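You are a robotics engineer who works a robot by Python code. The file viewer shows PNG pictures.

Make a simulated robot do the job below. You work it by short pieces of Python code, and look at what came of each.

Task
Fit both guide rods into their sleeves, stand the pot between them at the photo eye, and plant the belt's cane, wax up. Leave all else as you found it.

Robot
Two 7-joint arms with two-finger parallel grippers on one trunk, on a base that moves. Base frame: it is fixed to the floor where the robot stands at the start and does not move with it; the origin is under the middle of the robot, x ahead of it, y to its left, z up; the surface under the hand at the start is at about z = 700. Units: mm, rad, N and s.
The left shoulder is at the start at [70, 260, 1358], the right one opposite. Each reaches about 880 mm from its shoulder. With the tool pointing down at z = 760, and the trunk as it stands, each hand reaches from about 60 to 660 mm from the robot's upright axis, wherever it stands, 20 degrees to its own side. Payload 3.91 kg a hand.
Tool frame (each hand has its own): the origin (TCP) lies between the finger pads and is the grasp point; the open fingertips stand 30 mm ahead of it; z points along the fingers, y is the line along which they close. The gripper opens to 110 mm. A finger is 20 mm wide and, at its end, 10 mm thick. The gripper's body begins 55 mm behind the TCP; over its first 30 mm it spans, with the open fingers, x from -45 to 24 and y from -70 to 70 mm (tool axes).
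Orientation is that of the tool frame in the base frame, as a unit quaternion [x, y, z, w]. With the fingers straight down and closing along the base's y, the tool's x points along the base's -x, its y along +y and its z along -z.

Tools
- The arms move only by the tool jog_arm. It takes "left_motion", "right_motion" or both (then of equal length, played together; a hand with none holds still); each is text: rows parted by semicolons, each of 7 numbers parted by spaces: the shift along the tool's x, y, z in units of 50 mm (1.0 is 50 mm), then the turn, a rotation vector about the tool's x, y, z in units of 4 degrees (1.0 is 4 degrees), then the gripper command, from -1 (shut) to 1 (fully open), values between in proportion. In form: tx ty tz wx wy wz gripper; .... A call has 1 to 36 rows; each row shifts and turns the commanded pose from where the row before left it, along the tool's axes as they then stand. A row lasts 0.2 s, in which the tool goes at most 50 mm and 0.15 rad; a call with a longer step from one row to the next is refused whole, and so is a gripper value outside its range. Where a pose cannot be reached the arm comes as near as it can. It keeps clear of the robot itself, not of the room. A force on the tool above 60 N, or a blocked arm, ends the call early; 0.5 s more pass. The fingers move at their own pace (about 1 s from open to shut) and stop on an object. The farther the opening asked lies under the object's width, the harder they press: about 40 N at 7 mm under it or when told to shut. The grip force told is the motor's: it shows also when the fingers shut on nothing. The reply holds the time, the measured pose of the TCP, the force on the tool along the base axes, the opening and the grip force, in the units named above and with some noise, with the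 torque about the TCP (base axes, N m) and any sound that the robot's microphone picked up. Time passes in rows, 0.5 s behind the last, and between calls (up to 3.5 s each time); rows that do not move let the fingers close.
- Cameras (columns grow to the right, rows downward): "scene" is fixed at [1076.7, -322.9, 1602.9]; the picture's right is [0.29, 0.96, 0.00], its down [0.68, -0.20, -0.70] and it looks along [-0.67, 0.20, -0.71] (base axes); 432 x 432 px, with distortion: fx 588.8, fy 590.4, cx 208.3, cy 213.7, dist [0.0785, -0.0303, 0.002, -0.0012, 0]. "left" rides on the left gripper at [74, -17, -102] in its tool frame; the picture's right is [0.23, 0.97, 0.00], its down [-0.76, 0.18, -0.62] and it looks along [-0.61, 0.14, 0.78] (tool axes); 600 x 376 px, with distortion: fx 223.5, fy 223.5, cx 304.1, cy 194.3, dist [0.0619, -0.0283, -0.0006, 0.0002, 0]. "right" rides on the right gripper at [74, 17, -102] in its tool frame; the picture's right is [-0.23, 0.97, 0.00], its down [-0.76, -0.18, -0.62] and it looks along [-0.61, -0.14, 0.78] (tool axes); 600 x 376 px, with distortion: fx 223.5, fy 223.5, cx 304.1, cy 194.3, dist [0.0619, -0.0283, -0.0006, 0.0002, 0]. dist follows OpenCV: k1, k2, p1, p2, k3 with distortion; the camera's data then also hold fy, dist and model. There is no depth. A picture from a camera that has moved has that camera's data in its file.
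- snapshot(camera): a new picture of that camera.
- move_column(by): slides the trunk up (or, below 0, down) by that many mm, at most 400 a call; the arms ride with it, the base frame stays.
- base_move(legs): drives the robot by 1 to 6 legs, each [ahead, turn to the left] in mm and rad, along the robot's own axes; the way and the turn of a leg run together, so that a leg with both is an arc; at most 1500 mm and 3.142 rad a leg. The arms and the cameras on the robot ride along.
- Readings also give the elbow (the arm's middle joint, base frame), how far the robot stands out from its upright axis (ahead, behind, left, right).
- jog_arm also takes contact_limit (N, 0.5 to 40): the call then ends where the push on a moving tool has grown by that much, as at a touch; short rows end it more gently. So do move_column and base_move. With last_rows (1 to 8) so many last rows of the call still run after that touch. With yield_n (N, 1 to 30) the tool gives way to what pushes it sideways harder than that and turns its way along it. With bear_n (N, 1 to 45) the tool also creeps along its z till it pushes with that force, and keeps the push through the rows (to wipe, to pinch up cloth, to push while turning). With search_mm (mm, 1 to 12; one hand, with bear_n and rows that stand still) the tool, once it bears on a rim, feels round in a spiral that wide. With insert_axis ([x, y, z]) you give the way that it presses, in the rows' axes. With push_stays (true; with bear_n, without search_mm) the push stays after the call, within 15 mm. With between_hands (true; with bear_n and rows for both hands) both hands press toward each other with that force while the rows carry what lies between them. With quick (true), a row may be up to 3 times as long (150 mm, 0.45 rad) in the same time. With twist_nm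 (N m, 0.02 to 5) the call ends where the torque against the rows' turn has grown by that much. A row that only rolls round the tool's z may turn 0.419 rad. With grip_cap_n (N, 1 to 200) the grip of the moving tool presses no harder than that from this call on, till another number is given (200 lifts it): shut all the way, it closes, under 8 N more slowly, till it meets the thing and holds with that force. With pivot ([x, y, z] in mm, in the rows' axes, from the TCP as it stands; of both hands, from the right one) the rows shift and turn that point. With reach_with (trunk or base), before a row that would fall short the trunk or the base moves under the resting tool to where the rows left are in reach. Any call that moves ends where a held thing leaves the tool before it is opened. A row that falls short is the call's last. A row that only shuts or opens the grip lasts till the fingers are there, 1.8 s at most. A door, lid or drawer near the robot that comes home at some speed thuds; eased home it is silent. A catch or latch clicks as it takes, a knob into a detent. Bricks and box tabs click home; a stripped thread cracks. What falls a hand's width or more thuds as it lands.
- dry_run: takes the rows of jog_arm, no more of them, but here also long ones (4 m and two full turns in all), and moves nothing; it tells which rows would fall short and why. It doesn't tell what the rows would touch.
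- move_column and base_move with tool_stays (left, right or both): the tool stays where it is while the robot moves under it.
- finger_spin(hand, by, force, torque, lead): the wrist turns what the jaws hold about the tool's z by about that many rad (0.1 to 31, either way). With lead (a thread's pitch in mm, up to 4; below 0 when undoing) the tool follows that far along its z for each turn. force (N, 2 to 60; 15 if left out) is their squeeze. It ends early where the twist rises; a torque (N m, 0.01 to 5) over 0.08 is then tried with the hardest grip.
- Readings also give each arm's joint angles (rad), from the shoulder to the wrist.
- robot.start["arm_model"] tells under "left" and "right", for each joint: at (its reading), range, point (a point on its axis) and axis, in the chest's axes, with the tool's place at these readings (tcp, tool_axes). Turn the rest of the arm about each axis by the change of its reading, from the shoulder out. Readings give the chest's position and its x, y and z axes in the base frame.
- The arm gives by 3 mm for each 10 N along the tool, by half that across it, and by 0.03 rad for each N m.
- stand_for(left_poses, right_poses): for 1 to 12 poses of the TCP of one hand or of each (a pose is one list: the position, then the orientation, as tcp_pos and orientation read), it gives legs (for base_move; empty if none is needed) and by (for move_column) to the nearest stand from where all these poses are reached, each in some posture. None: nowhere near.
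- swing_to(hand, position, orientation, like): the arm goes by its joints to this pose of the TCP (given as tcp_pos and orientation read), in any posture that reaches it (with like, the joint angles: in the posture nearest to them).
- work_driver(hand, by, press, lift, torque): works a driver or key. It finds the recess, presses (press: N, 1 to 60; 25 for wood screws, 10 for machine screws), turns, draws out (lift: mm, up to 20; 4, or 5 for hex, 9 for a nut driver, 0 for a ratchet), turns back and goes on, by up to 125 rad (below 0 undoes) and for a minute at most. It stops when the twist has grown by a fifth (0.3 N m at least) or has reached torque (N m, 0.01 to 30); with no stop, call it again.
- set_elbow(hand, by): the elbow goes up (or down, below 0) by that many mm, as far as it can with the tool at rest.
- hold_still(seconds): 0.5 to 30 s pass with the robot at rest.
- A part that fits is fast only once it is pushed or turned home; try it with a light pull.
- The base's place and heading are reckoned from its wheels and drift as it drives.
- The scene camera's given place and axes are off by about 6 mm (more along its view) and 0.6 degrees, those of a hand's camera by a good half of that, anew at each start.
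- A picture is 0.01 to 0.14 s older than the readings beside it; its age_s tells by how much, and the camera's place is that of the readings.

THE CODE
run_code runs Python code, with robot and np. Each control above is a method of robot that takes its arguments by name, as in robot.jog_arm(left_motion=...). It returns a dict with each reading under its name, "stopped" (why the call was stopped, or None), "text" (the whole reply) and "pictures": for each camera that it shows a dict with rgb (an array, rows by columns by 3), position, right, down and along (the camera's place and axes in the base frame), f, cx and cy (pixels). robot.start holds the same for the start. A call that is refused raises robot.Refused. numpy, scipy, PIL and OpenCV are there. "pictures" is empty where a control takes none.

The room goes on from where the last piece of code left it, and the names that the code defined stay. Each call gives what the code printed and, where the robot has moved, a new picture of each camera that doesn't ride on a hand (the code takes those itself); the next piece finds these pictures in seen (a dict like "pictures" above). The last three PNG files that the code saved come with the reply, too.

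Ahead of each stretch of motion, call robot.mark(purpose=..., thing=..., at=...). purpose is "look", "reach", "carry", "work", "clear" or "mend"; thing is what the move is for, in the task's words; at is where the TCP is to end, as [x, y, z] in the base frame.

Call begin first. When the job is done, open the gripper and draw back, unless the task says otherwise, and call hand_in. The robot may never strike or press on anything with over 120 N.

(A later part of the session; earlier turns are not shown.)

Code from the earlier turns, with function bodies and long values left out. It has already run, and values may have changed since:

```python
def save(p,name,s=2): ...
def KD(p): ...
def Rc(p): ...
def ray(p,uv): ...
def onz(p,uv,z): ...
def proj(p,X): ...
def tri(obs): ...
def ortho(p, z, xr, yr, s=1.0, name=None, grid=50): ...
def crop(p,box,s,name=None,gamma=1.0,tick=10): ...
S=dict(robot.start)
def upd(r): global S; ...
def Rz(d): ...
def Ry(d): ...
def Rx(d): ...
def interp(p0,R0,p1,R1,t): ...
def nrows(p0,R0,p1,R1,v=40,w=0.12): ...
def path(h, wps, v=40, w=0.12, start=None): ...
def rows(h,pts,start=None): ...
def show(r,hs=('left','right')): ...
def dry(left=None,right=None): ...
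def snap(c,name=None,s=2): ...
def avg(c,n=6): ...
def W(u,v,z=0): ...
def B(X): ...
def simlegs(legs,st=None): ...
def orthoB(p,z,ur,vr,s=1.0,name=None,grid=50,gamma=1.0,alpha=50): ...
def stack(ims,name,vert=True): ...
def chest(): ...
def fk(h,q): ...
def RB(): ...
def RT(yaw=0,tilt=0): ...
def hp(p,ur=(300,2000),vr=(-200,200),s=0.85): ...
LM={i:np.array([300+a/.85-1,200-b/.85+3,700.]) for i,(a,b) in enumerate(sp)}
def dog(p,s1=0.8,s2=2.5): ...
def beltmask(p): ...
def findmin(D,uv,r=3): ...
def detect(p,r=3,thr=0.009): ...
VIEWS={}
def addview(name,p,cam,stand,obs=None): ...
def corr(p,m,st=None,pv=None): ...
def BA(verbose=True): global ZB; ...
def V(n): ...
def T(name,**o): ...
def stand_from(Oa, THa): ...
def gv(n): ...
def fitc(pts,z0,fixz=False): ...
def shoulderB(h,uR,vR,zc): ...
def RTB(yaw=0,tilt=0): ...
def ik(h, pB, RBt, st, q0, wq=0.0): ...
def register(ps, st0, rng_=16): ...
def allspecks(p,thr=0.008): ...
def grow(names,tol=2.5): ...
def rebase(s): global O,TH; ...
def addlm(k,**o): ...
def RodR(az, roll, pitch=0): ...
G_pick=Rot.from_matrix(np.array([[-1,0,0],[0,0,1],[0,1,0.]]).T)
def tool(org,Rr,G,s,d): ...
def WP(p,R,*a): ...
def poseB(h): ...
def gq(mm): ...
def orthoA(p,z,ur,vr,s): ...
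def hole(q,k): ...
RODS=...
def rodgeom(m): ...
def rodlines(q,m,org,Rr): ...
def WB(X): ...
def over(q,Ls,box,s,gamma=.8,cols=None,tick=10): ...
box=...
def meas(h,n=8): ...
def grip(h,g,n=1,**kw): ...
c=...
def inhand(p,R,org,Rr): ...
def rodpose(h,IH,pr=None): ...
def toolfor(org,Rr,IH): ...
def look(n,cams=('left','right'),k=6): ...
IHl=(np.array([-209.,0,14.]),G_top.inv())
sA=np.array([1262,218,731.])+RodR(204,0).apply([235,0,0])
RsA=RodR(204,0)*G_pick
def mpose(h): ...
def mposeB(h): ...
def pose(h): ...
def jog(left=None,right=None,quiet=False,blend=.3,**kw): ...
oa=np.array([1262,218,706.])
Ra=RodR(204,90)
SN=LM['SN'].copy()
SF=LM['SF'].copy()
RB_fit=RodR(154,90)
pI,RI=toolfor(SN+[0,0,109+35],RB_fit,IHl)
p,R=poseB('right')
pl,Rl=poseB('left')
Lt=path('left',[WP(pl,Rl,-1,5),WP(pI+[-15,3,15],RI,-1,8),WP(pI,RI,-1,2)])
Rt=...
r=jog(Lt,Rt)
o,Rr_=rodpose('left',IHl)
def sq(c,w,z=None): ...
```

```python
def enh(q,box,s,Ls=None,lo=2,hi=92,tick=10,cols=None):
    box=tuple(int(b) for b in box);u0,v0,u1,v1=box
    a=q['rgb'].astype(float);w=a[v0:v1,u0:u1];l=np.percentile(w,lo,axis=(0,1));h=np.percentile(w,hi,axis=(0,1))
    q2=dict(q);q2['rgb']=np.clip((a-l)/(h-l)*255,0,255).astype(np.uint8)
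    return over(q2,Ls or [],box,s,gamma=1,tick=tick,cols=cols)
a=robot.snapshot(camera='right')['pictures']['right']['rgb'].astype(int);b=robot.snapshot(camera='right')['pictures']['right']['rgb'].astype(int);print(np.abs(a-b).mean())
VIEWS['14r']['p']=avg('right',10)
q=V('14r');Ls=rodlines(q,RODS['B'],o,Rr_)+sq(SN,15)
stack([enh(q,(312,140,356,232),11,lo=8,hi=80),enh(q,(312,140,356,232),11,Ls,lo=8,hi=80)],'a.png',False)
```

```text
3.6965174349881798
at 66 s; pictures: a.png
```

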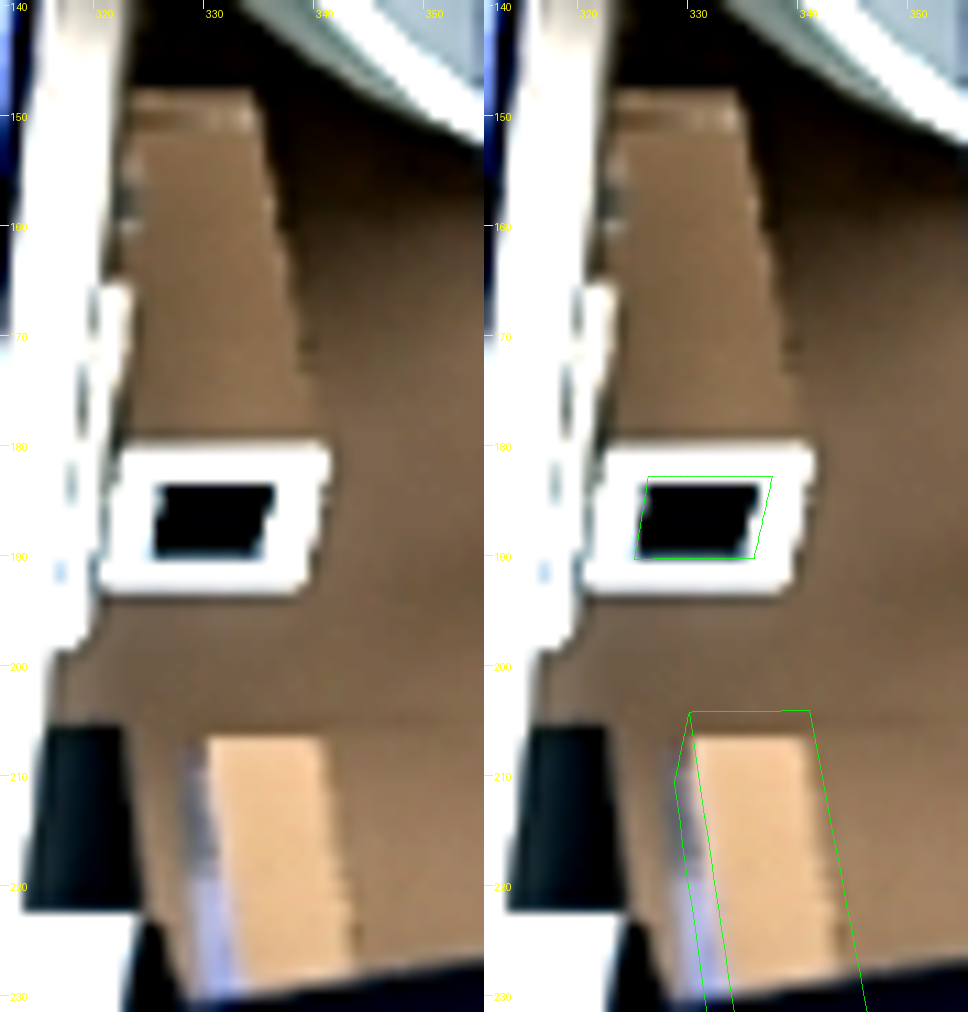

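```python
pl,Rl=poseB('left')
Lt=path('left',[WP(pl+[0,0,-24],Rl,-1,5)])
Rt=path('right',[WP([1240,-205,765],RTB(85,10),gq(70),2),WP([1203,-240,742],RTB(65,8),gq(70),3)])
r=dry(Lt,Rt)
def clr(b,o,Rr_,H=109):
    pts=o+Rr_.apply(np.vstack([np.linspace([0,0,-H],[0,0,0],23),np.linspace([0,0,0],[328,0,0],34)]))
    t=(RB().inv()*b[1]).inv().apply(pts-B(b[0]));g=(b[2]+1)*27.5+18
    return [round(np.linalg.norm(np.maximum(0,np.maximum(lo_-t,t-hi_)),axis=1).min()) for lo_,hi_ in [(np.array([-10,-g,-55]),np.array([10,g,30])),(np.array([-45,-70,-250]),np.array([95,70,-55]))]]
print([clr(b,*rodpose('left',IHl,(B(a[0]),RB().inv()*a[1]))) for a,b in zip(Lt,Rt)])
assert r['text'].startswith('every')
r=jog(Lt,Rt)
look('15',('right',),k=10)
o,Rr_=rodpose('left',IHl)
q=V('15r');Ls=rodlines(q,RODS['B'],o,Rr_)+sq(SN,15);c=proj(q,W(*SN))[0];print(c)
save(q,'r.png',2)
box=(c[0]-30,c[1]-25,c[0]+30,c[1]+85)
stack([enh(q,box,10,lo=3,hi=95),enh(q,box,10,Ls,lo=3,hi=95)],'a.png',False)
```

```text
every row is in reach
[[93, 77], [74, 55], [63, 42], [54, 32], [48, 25]]
Traceback (most recent call last):
  File "code43", line 12, in <module>
    r=jog(Lt,Rt)
  File "code38", line 11, in jog
    r=upd(robot.jog_arm(**a,**kw))
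          ~~~~~~~~~~~~~^^^^^^^^^^
Refused: row 1 steps farther than a row can; nothing moved
at 66 s; pictures: scene
```

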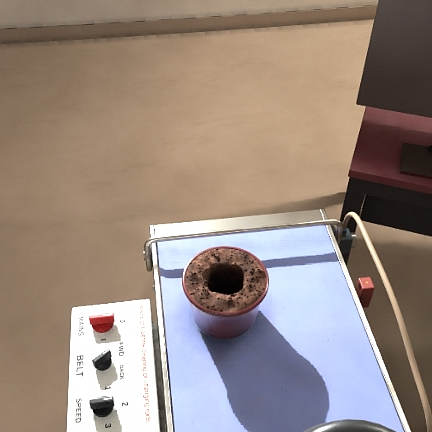

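```python
Lt=path('left',[WP(pl+[0,0,-24],Rl,-1,7)])
Rt=path('right',[WP([1240,-205,765],RTB(85,10),gq(70),3),WP([1203,-240,742],RTB(65,8),gq(70),4)])
r=jog(Lt,Rt)
look('15',('right',),k=10)
o,Rr_=rodpose('left',IHl)
q=V('15r');Ls=rodlines(q,RODS['B'],o,Rr_)+sq(SN,15);c=proj(q,W(*SN))[0];print(c)
save(q,'r.png',2)
box=(c[0]-30,c[1]-25,c[0]+30,c[1]+85)
stack([enh(q,box,10,lo=3,hi=95),enh(q,box,10,Ls,lo=3,hi=95)],'a.png',False)
```

```text
left B [ 961.91 -115.73  820.6 ] err [-0.53 -0.88 -0.2 ] [-0.12 -0.06  0.03] F [-0.11  0.59 -1.9 ] T [0.05 0.06 0.05] gap 10.8 40.4 elb [ 757.  -68. 1192.] j [1.784, 0.199, -2.025, 2.161, -1.112, -0.045, 1.454]
right B [1202.45 -237.98  742.  ] err [-0.55  2.02  0.  ] [ 0.3  -0.09 -0.1 ] F [-0.15  0.28 -0.2 ] T [ 0.01 -0.03  0.01] gap 70.2 0.0 elb [1357.  -64. 1083.] j [1.511, 0.155, -2.22, 2.508, -1.119, -0.682, 2.655]
t 68.0 stopped None chest 1125.2
[308.4  193.43]
at 68 s; pictures: scene, r.png, a.png
```

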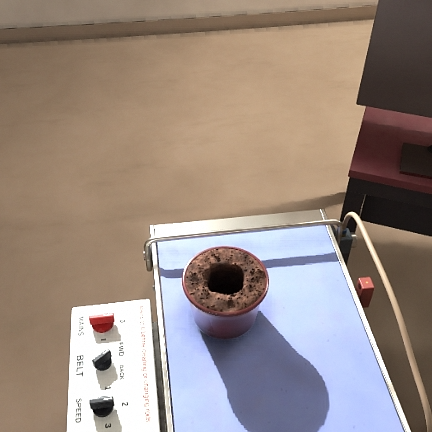

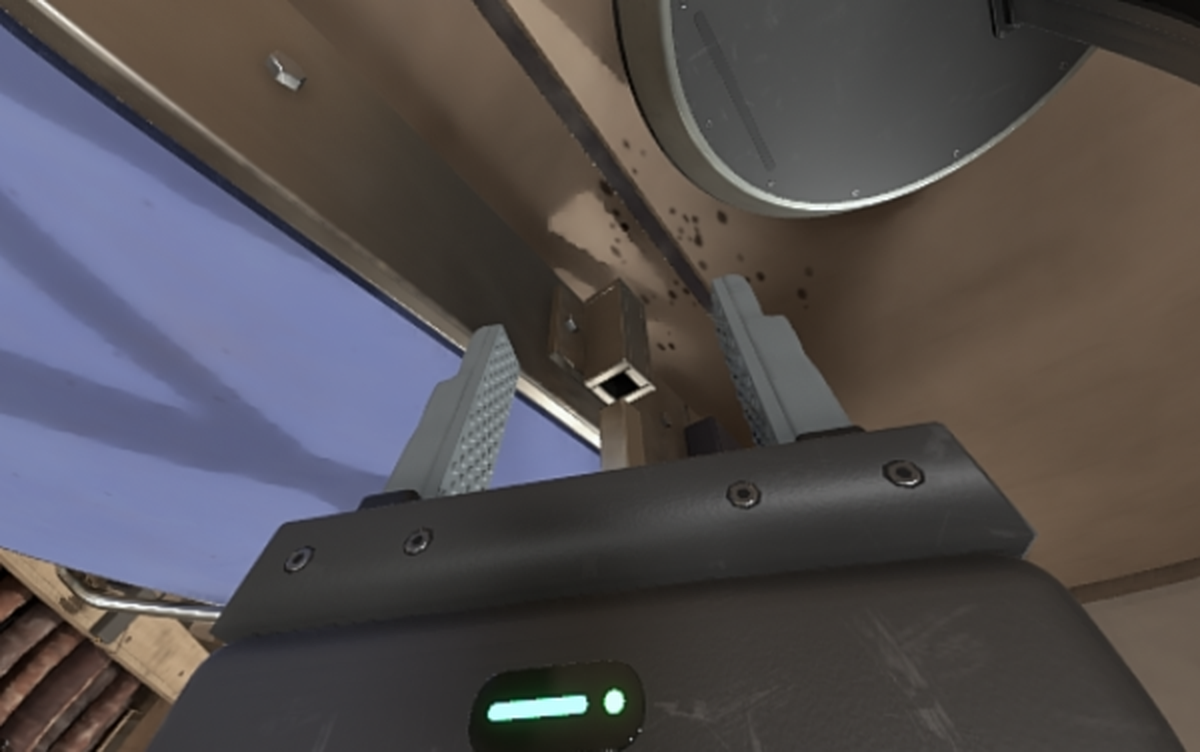

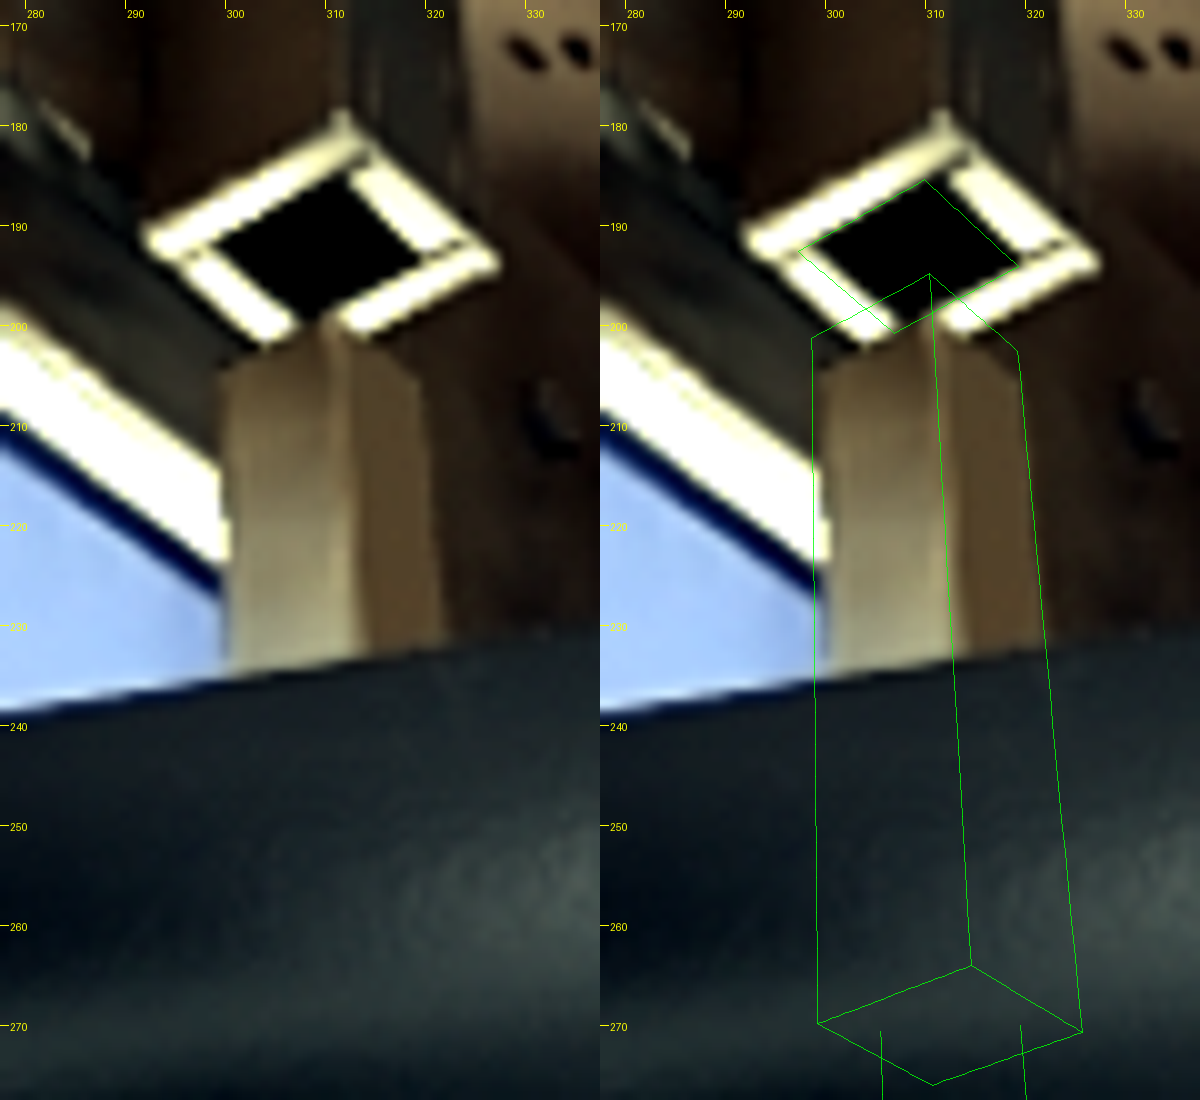

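```python
def anchor(q,X,uv):
    # shift the camera sideways so that belt point X falls on pixel uv
    o_,d=ray(q,uv);Xw=W(*X);q=dict(q);q['position']=Xw-d*np.dot(Xw-o_,d);return q
q14=anchor(V('14r'),SN,(331,186.65));q15=anchor(V('15r'),SN,(309.4,192.5))
for hgt in (10,12,14,16,18,20):
    a=[B(onz(q14,uv,SN[2]+hgt+24))-SN for uv in [(330.4,206.4),(340.8,206.4)]]
    b=[B(onz(q15,uv,SN[2]+hgt))-SN for uv in [(299.5,205.2),(310.3,198.6),(319.4,206)]]
    print(hgt,(a[0]+a[1])[:2]/2-[6.6,0],np.linalg.norm(a[0]-a[1]).round(1),'|',(b[0]+b[2])[:2]/2,[x[:2] for x in b])
print([(B(onz(q15,uv,SN[2]))-SN)[:2] for uv in [(298,191.7),(311,184.7),(320,193.3),(291.5,191),(312,179.5),(328,193.7)]])
```

```text
10 [-5.61 -1.49] 13.1 | [-5.78  4.78] [array([ 0.7 , 11.68]), array([ 1.58, -1.73]), array([-12.26,  -2.13])]
12 [-2.93 -0.83] 12.9 | [-3.87  3.43] [array([ 2.52, 10.24]), array([ 3.39, -2.99]), array([-10.26,  -3.38])]
14 [-0.26 -0.17] 12.8 | [-1.96  2.08] [array([4.34, 8.79]), array([ 5.19, -4.24]), array([-8.25, -4.63])]
16 [2.42 0.49] 12.6 | [-0.05  0.74] [array([6.16, 7.34]), array([ 6.99, -5.49]), array([-6.25, -5.87])]
18 [5.09 1.16] 12.5 | [ 1.87 -0.61] [array([7.97, 5.9 ]), array([ 8.8 , -6.74]), array([-4.24, -7.12])]
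20 [7.76 1.82] 12.3 | [ 3.78 -1.96] [array([9.79, 4.45]), array([10.6 , -7.99]), array([-2.24, -8.36])]
[array([7.76, 7.69]), array([ 7.3 , -7.38]), array([-7.35, -7.18]), array([12.39, 11.82]), array([ 11.93, -11.96]), array([-12.71, -12.8 ])]
at 68 s; pictures: none, as the robot has not moved
```

```python
def mv(h,d,n=1,dR=None,piv=None,g=None,**kw):
    p,R=poseB(h);p1=p+np.array(d,float);R1=R
    if dR is not None:
        R1=dR*R
        if piv is not None: p1=np.array(piv)+dR.apply(p-piv)+np.array(d,float)
    return jog(**{h:path(h,[WP(p1,R1,g,n)])},**kw)
r=mv('left',[0.5,-1.0,-13],3,blend=0)
look('16',('right',),k=10)
box=(280,170,340,240)
stack([enh(V('15r'),box,11,lo=3,hi=97,tick=5),enh(V('16r'),box,11,lo=3,hi=97,tick=5)],'a.png',False)
```

```text
left B [ 960.46 -114.47  807.1 ] err [-2.32  1.64 -0.64] [-0.09 -0.04  0.02] F [-0.31  0.04 -2.4 ] T [ 0.04  0.08 -0.02] gap 10.8 40.1 elb [ 757.  -65. 1180.] j [1.752, 0.195, -2.04, 2.149, -1.108, -0.077, 1.443]
t 69.0 stopped None chest 1125.2
at 69 s; pictures: scene, a.png
```

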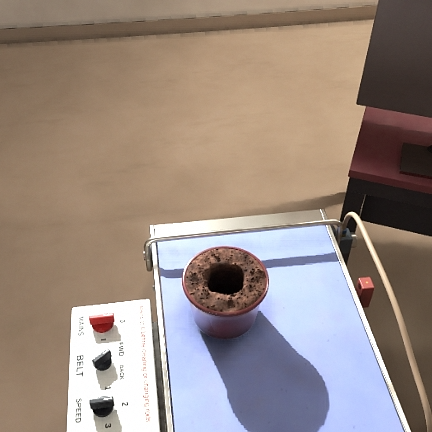

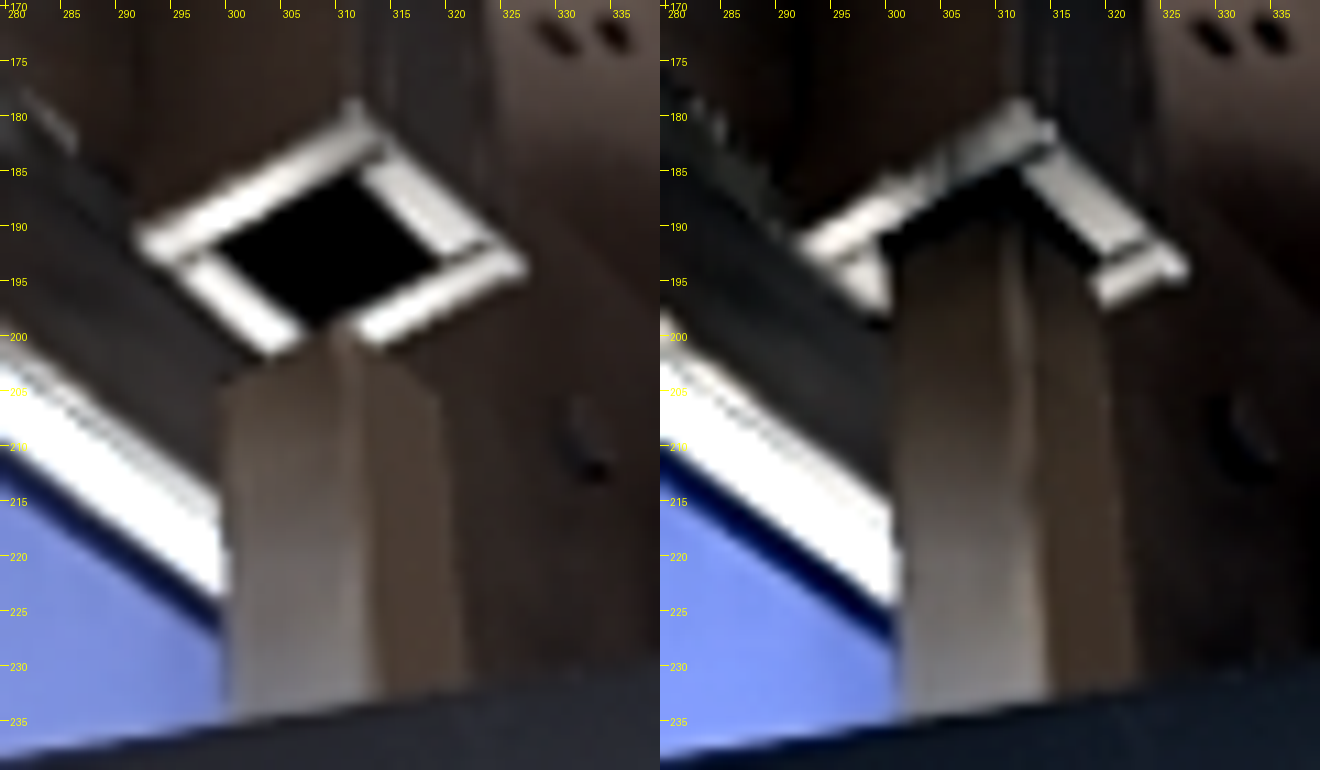

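```python
robot.mark(purpose='work',thing='short guide rod into the near sleeve',at=list(W(*(poseB('left')[0]-[0,0,65]))))
r=mv('left',[0,0.2,-7],3,blend=0,contact_limit=3)
look('17',('right',),k=10)
stack([enh(V('16r'),box,11,lo=3,hi=97,tick=5),enh(V('17r'),box,11,lo=3,hi=97,tick=5)],'a.png',False)
```

```text
left B [ 962.02 -116.32  801.9 ] err [-0.76 -0.41  1.16] [-0.23 -0.26 -0.2 ] F [-0.26  0.87 -1.4 ] T [-0.16 -0.24 -0.08] gap 10.8 39.8 elb [ 759.  -66. 1176.] j [1.737, 0.194, -2.046, 2.135, -1.103, -0.086, 1.428]
t 69.9 stopped None chest 1125.2
at 70 s; pictures: scene, a.png
```

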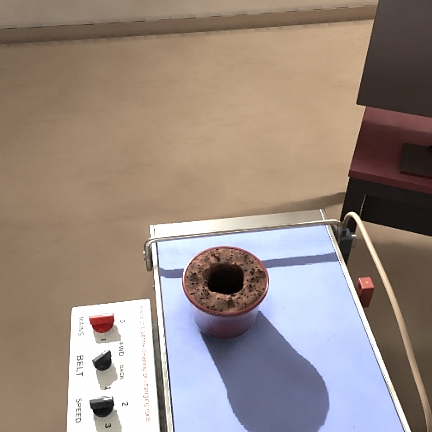

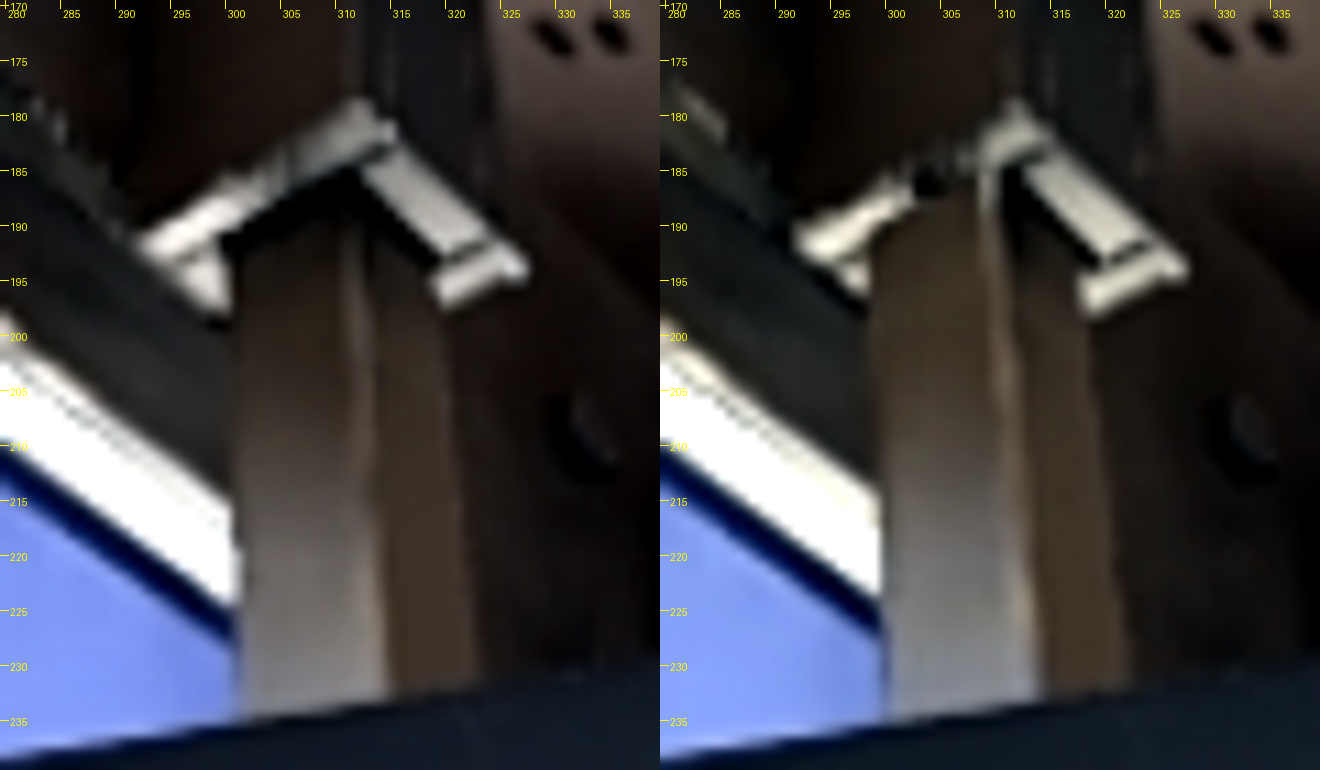

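```python
r=mv('left',[-2.4,0,0.8],2,blend=0)
look('18',('right',),k=10)
stack([enh(V('17r'),box,11,lo=3,hi=97,tick=5),enh(V('18r'),box,11,lo=3,hi=97,tick=5)],'a.png',False)
```

```text
left B [ 960.13 -116.56  802.1 ] err [-0.25 -0.65  0.56] [-0.18  0.08 -0.09] F [-0.33 -0.98 -3.7 ] T [ 0.   -0.01 -0.08] gap 10.8 40.0 elb [ 759.  -66. 1176.] j [1.74, 0.195, -2.047, 2.136, -1.108, -0.086, 1.428]
t 70.7 stopped None chest 1125.2
at 71 s; pictures: scene, a.png
```

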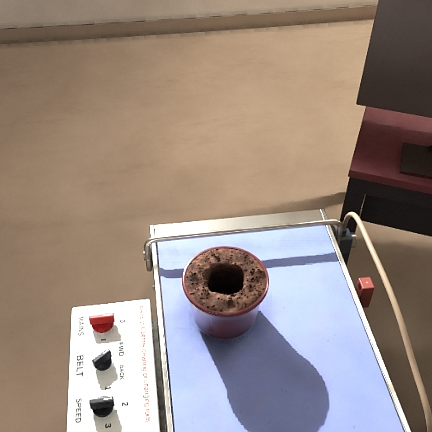

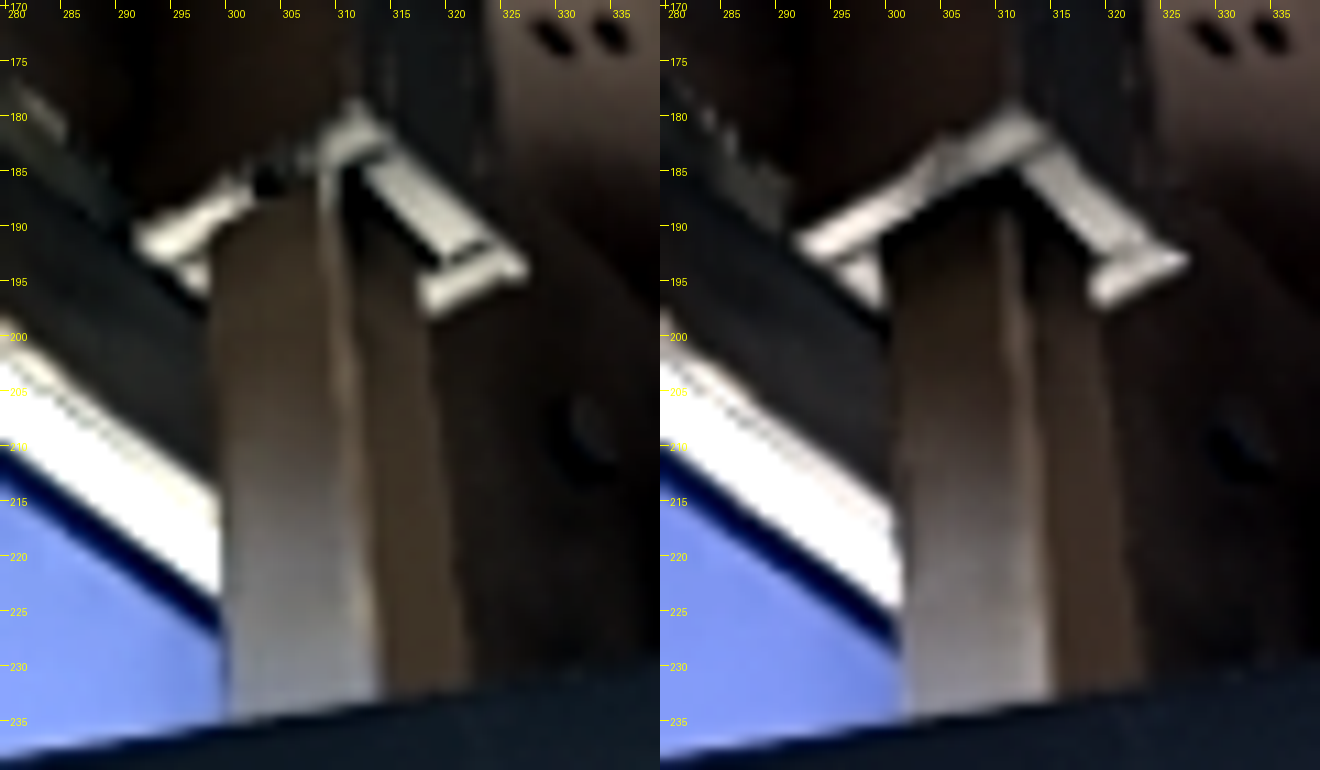

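```python
r=mv('left',[0,0,-8],3,blend=0,contact_limit=3)
look('19',('right',),k=10)
stack([enh(V('18r'),box,11,lo=3,hi=97,tick=5),enh(V('19r'),box,11,lo=3,hi=97,tick=5)],'a.png',False)
```

```text
left B [ 959.62 -114.32  793.6 ] err [-0.76  1.59  0.06] [-0.07  0.07 -0.09] F [ 0.26  0.25 -2.3 ] T [-0.05 -0.03 -0.03] gap 10.8 40.4 elb [ 759.  -66. 1168.] j [1.721, 0.192, -2.056, 2.126, -1.105, -0.103, 1.421]
t 71.6 stopped None chest 1125.2
at 72 s; pictures: scene, a.png
```

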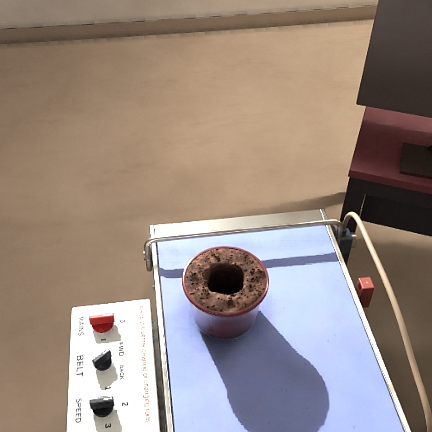

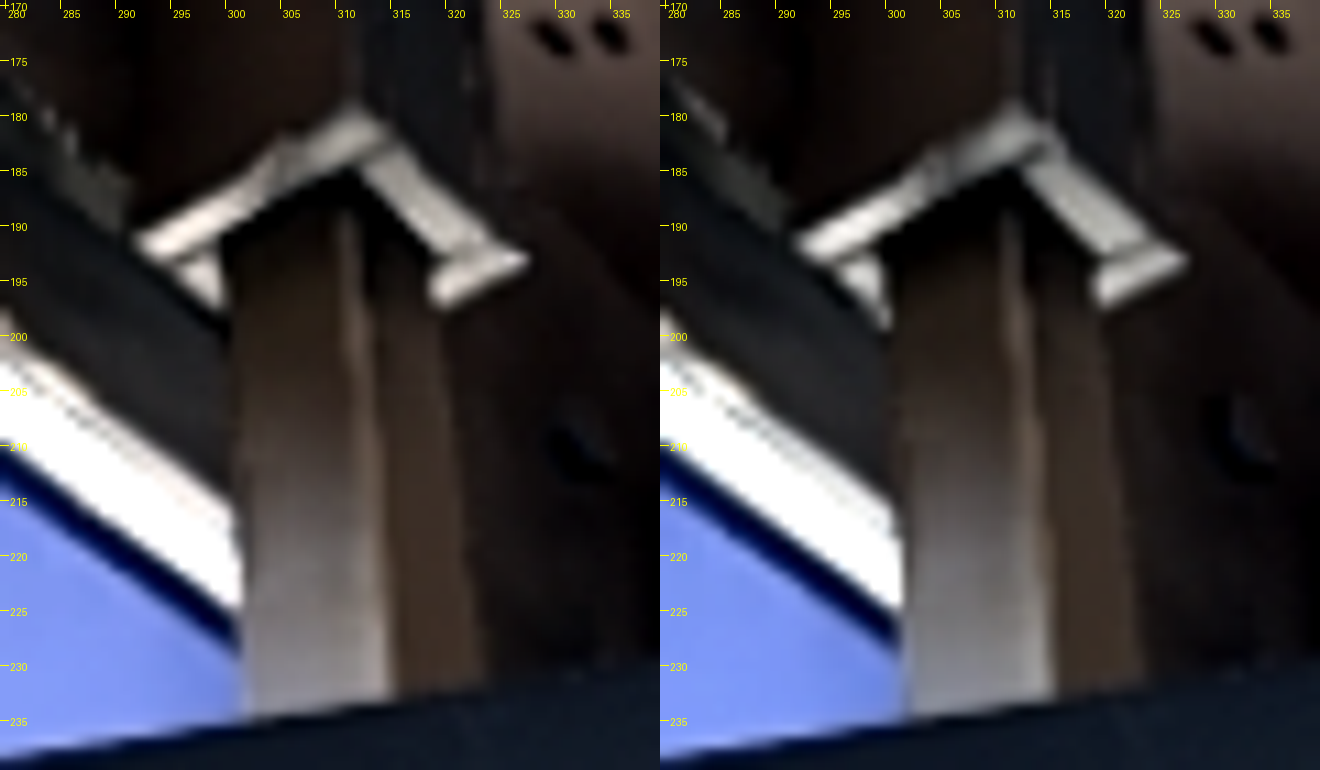

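```python
r=mv('left',[0,0.3,-14],3,dR=Ry(1.0)*Rx(-0.6),piv=SN,blend=0,contact_limit=3)
def TB(h): return RB().inv().apply(S[h+'_ft_torque'])
def FB(h): return RB().inv().apply(S[h+'_force'])
for i in range(2):
    if np.linalg.norm(TB('left')-[.04,.06,0])>.28 or r['stopped']: break
    r=mv('left',[0,0,-14],3,blend=0,contact_limit=3)
look('20',('right',),k=10)
stack([enh(V('19r'),box,11,lo=3,hi=97,tick=5),enh(V('20r'),box,11,lo=3,hi=97,tick=5)],'a.png',False)
print(B(tri([(V('14r'),(334.5,147.5)),(V('15r'),(310,139.5))])[0]))
```

```text
left B [ 961.18 -114.54  787.3 ] err [-1.07 -0.04  5.42] [ 0.38 -0.33 -0.24] F [-0.46 -0.29 -3.3 ] T [-0.    0.02 -0.02] gap 10.8 40.1 elb [ 761.  -60. 1164.] j [1.707, 0.182, -2.061, 2.103, -1.11, -0.105, 1.414]
t 72.8 stopped stopped in row 3 (left hand): the force on the tool changed by as much as was asked; the commanded pose now lies on the row's line, as far along as the tool got chest 1125.2
  > stopped in row 3 (left hand): the force on the tool changed by as much as was asked; the commanded pose now lies on the row's line, as far along as the tool got
[1158.95 -218.42  615.97]
at 73 s; pictures: scene, a.png
```

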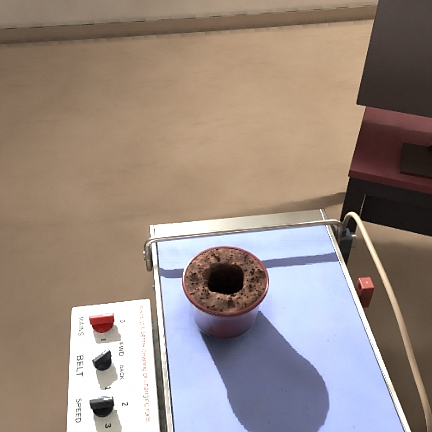

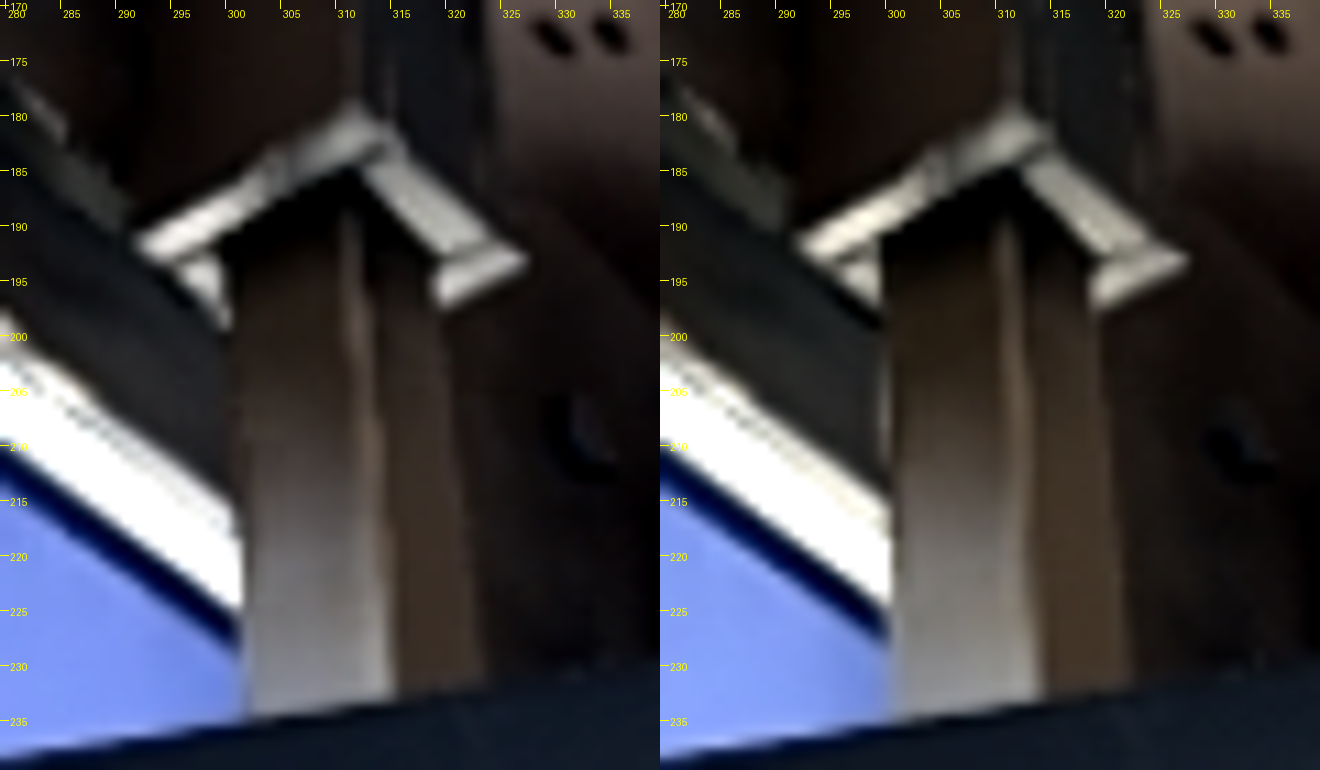

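```python
for dz in (-22,-18):
    r=mv('left',[0,0,dz],4,blend=0.2,contact_limit=5)
    if np.linalg.norm(TB('left')-[.04,.06,0])>.3 or r['stopped']: break
look('21',k=10)
o,Rr_=rodpose('left',IHl);print(o)
stack([enh(V('20r'),box,11,lo=3,hi=97,tick=5),enh(V('21r'),box,11,lo=3,hi=97,tick=5)],'a.png',False)
save(V('21l'),'l.png',2)
```

```text
left B [ 959.97 -114.05  782.4 ] err [-1.21  0.49 17.1 ] [0.16 0.33 0.25] F [ 0.26  0.25 -4.  ] T [0.14 0.19 0.12] gap 10.8 40.1 elb [ 764.  -65. 1156.] j [1.691, 0.178, -2.066, 2.096, -1.114, -0.119, 1.41]
t 74.0 stopped stopped in row 3 (left hand): the force on the tool changed by as much as was asked; the commanded pose now lies on the row's line, as far along as the tool got chest 1125.1
  > stopped in row 3 (left hand): the force on the tool changed by as much as was asked; the commanded pose now lies on the row's line, as far along as the tool got
[1147.64 -205.55  765.49]
at 74 s; pictures: scene, a.png, l.png
```

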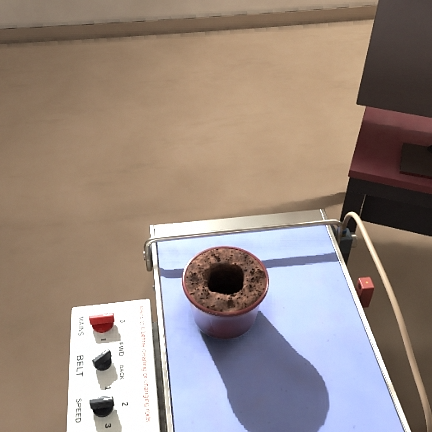

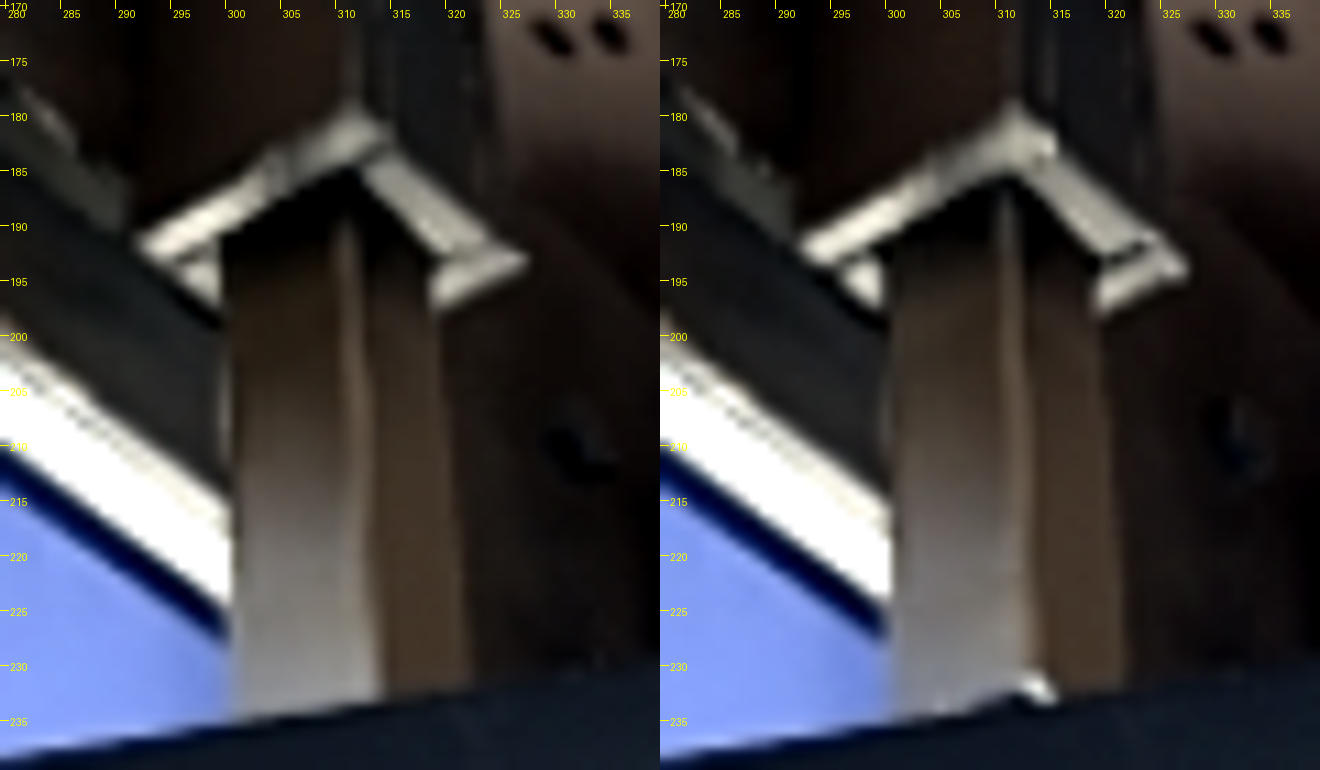

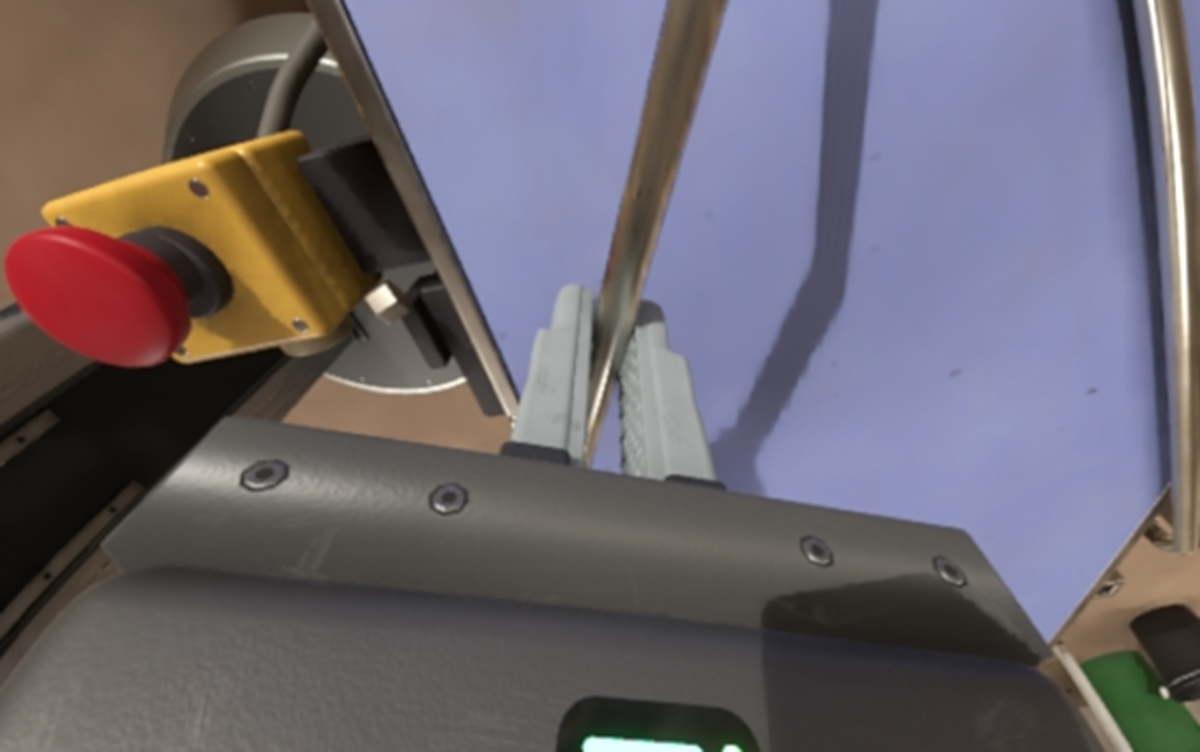

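```python
print(r['text'])
r=mv('left',[0.5,0.3,-6],3,blend=0.2)
look('22',('right',),k=10)
stack([enh(V('21r'),box,11,lo=3,hi=97,tick=5),enh(V('22r'),box,11,lo=3,hi=97,tick=5)],'a.png',False)
```

```text
t: 74.0
left_tcp_pos: [1195.5, -308.6, 782.4]
left_orientation: [0.312, 0.95, -0.002, -0.008]
left_force: [0.3, 0.2, -4.0]
left_ft_torque: [0.17, 0.16, 0.12]
left_finger_gap: 10.8
left_grasp_force: 40.1
left_joint angles: [1.691, 0.178, -2.066, 2.096, -1.114, -0.119, 1.41]
left_elbow: [1011.2, -224.6, 1156.2]
right_tcp_pos: [1411.4, -474.1, 742.1]
right_orientation: [0.95, -0.303, -0.066, -0.024]
right_force: [-0.5, -0.4, 0.4]
right_ft_torque: [0.02, -0.02, -0.03]
right_finger_gap: 70.2
right_grasp_force: 0.2
right_joint angles: [1.513, 0.157, -2.22, 2.508, -1.119, -0.682, 2.651]
right_elbow: [1596.2, -332.6, 1085.3]
left joints allow a turn about the tool's z of: [4.363, -1.571]
trunk travel left (down, up): [-636.0, 304.0]
robot x, y, heading: [1225.6, -718.2, 1.38]
stands out: [522.0, 284.0, 378.0, 379.0]
chest position: [1225.5, -716.0, 1125.1]
chest axes: [[0.1846, 0.9828, -0.0004], [-0.9828, 0.1846, -0.0001], [-0.0001, 0.0004, 1.0]]
stopped in row 3 (left hand): the force on the tool changed by as much as was asked; the commanded pose now lies on the row's line, as far along as the tool got
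left B [ 959.16 -113.49  776.6 ] err [-1.31  0.26  0.2 ] [-0.42 -0.52  0.15] F [-7.49  1.47  4.7 ] T [-0.1  -0.18  0.1 ] gap 10.8 39.6 elb [ 763.  -60. 1152.] j [1.681, 0.187, -2.068, 2.087, -1.107, -0.122, 1.396]
t 74.9 stopped None chest 1126.9
at 75 s; pictures: scene, a.png
```

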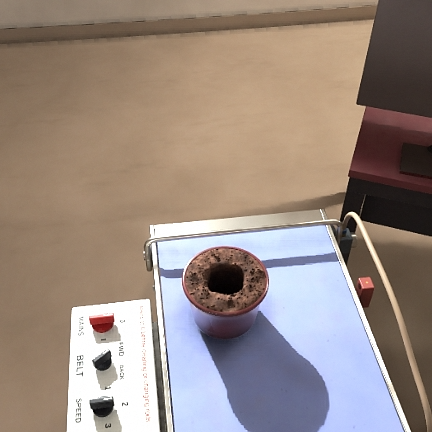

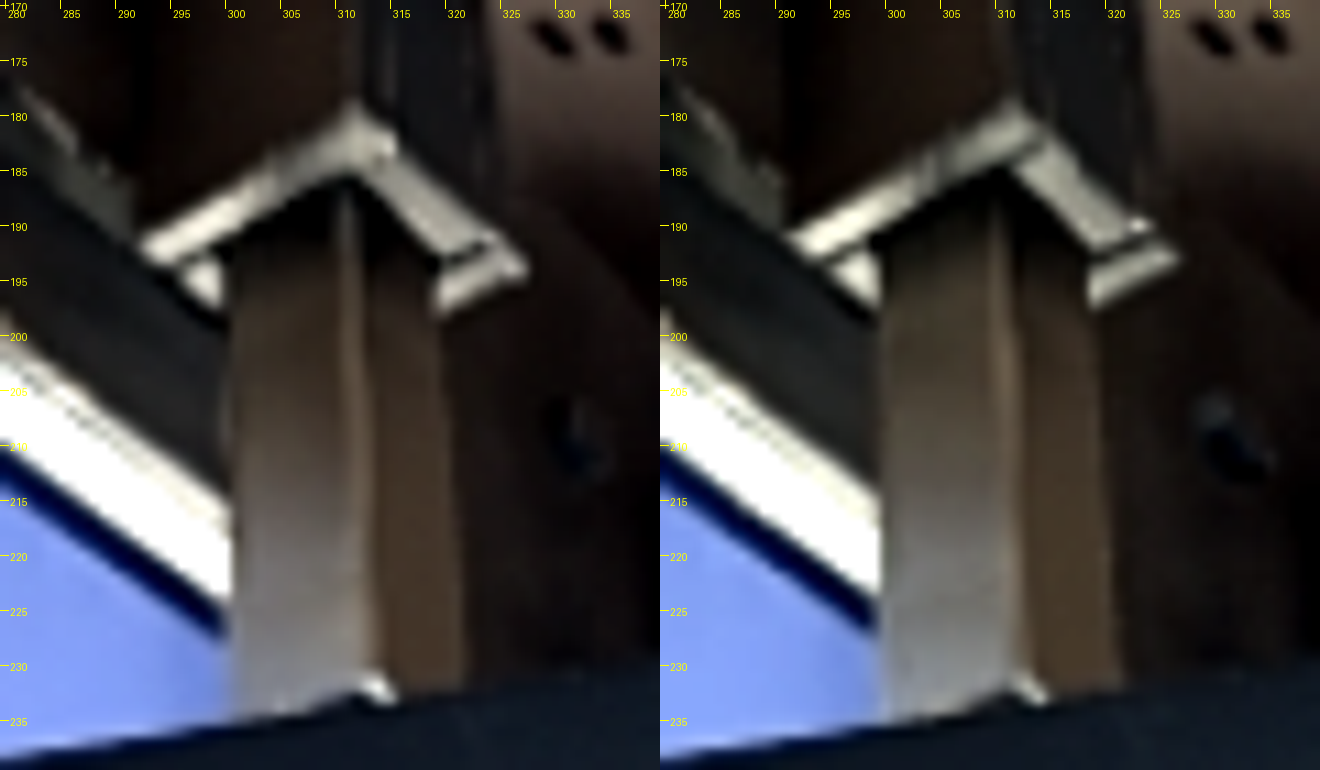

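```python
q=anchor(V('22r'),SN,(308.8,192.3))
o_,d=ray(q,(312.3,231.5));ob=B(o_);db=RB().inv().apply(d);t=np.dot((SN+[6,-6,0]-ob)[:2],db[:2])/np.dot(db[:2],db[:2]);ptop=ob+db*t;print('peg top',ptop)
zo=ptop[2]+43
RpB=RodR(154,0)*G_pick
tg=np.array([SN[0],SN[1],zo+5])+RpB.apply([2,0,0]);print(tg)
robot.mark(purpose='reach',thing='short guide rod, over its peg',at=list(W(*tg)))
pl,Rl=poseB('left')
Lt=path('left',[WP(pl+[-0.5,-0.2,4],Rl,-1,2),WP(pl+[-0.5,-0.2,4],Rl,-1,4)])
Rt=path('right',[WP(tg+RpB.apply([35,0,8]),RTB(64,3),gq(34),3),WP(tg,RpB,gq(34),3)])
r=dry(Lt,Rt);assert r['text'].startswith('every')
r=jog(Lt,Rt)
look('23',('right',),k=6)
q=V('23r');over(q,rodlines(q,RODS['B'],np.array([SN[0],SN[1],zo]),RB_fit)+sq(SN,15),(220,60,390,250),5).save('a.png')
```

```text
peg top [1156.31 -212.17  737.  ]
[1151.93 -207.29  785.  ]
every row is in reach
left B [ 960.17 -114.01  779.6 ] err [ 0.46 -0.12 -0.84] [ 0.07 -0.01  0.33] F [-3.64  2.08 -0.2 ] T [0.12 0.19 0.12] gap 10.8 39.9 elb [ 764.  -65. 1156.] j [1.688, 0.178, -2.066, 2.094, -1.115, -0.122, 1.414]
right B [1151.07 -206.75  786.1 ] err [-0.87  0.54  1.1 ] [ 0.11 -0.02 -0.06] F [-0.38 -0.17  0.6 ] T [ 0.01 -0.02  0.03] gap 34.2 0.1 elb [1300.  -62. 1158.] j [1.693, 0.01, -2.079, 2.365, -1.117, -0.264, 2.712]
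t 76.7 stopped None chest 1126.3
at 77 s; pictures: scene, a.png
```

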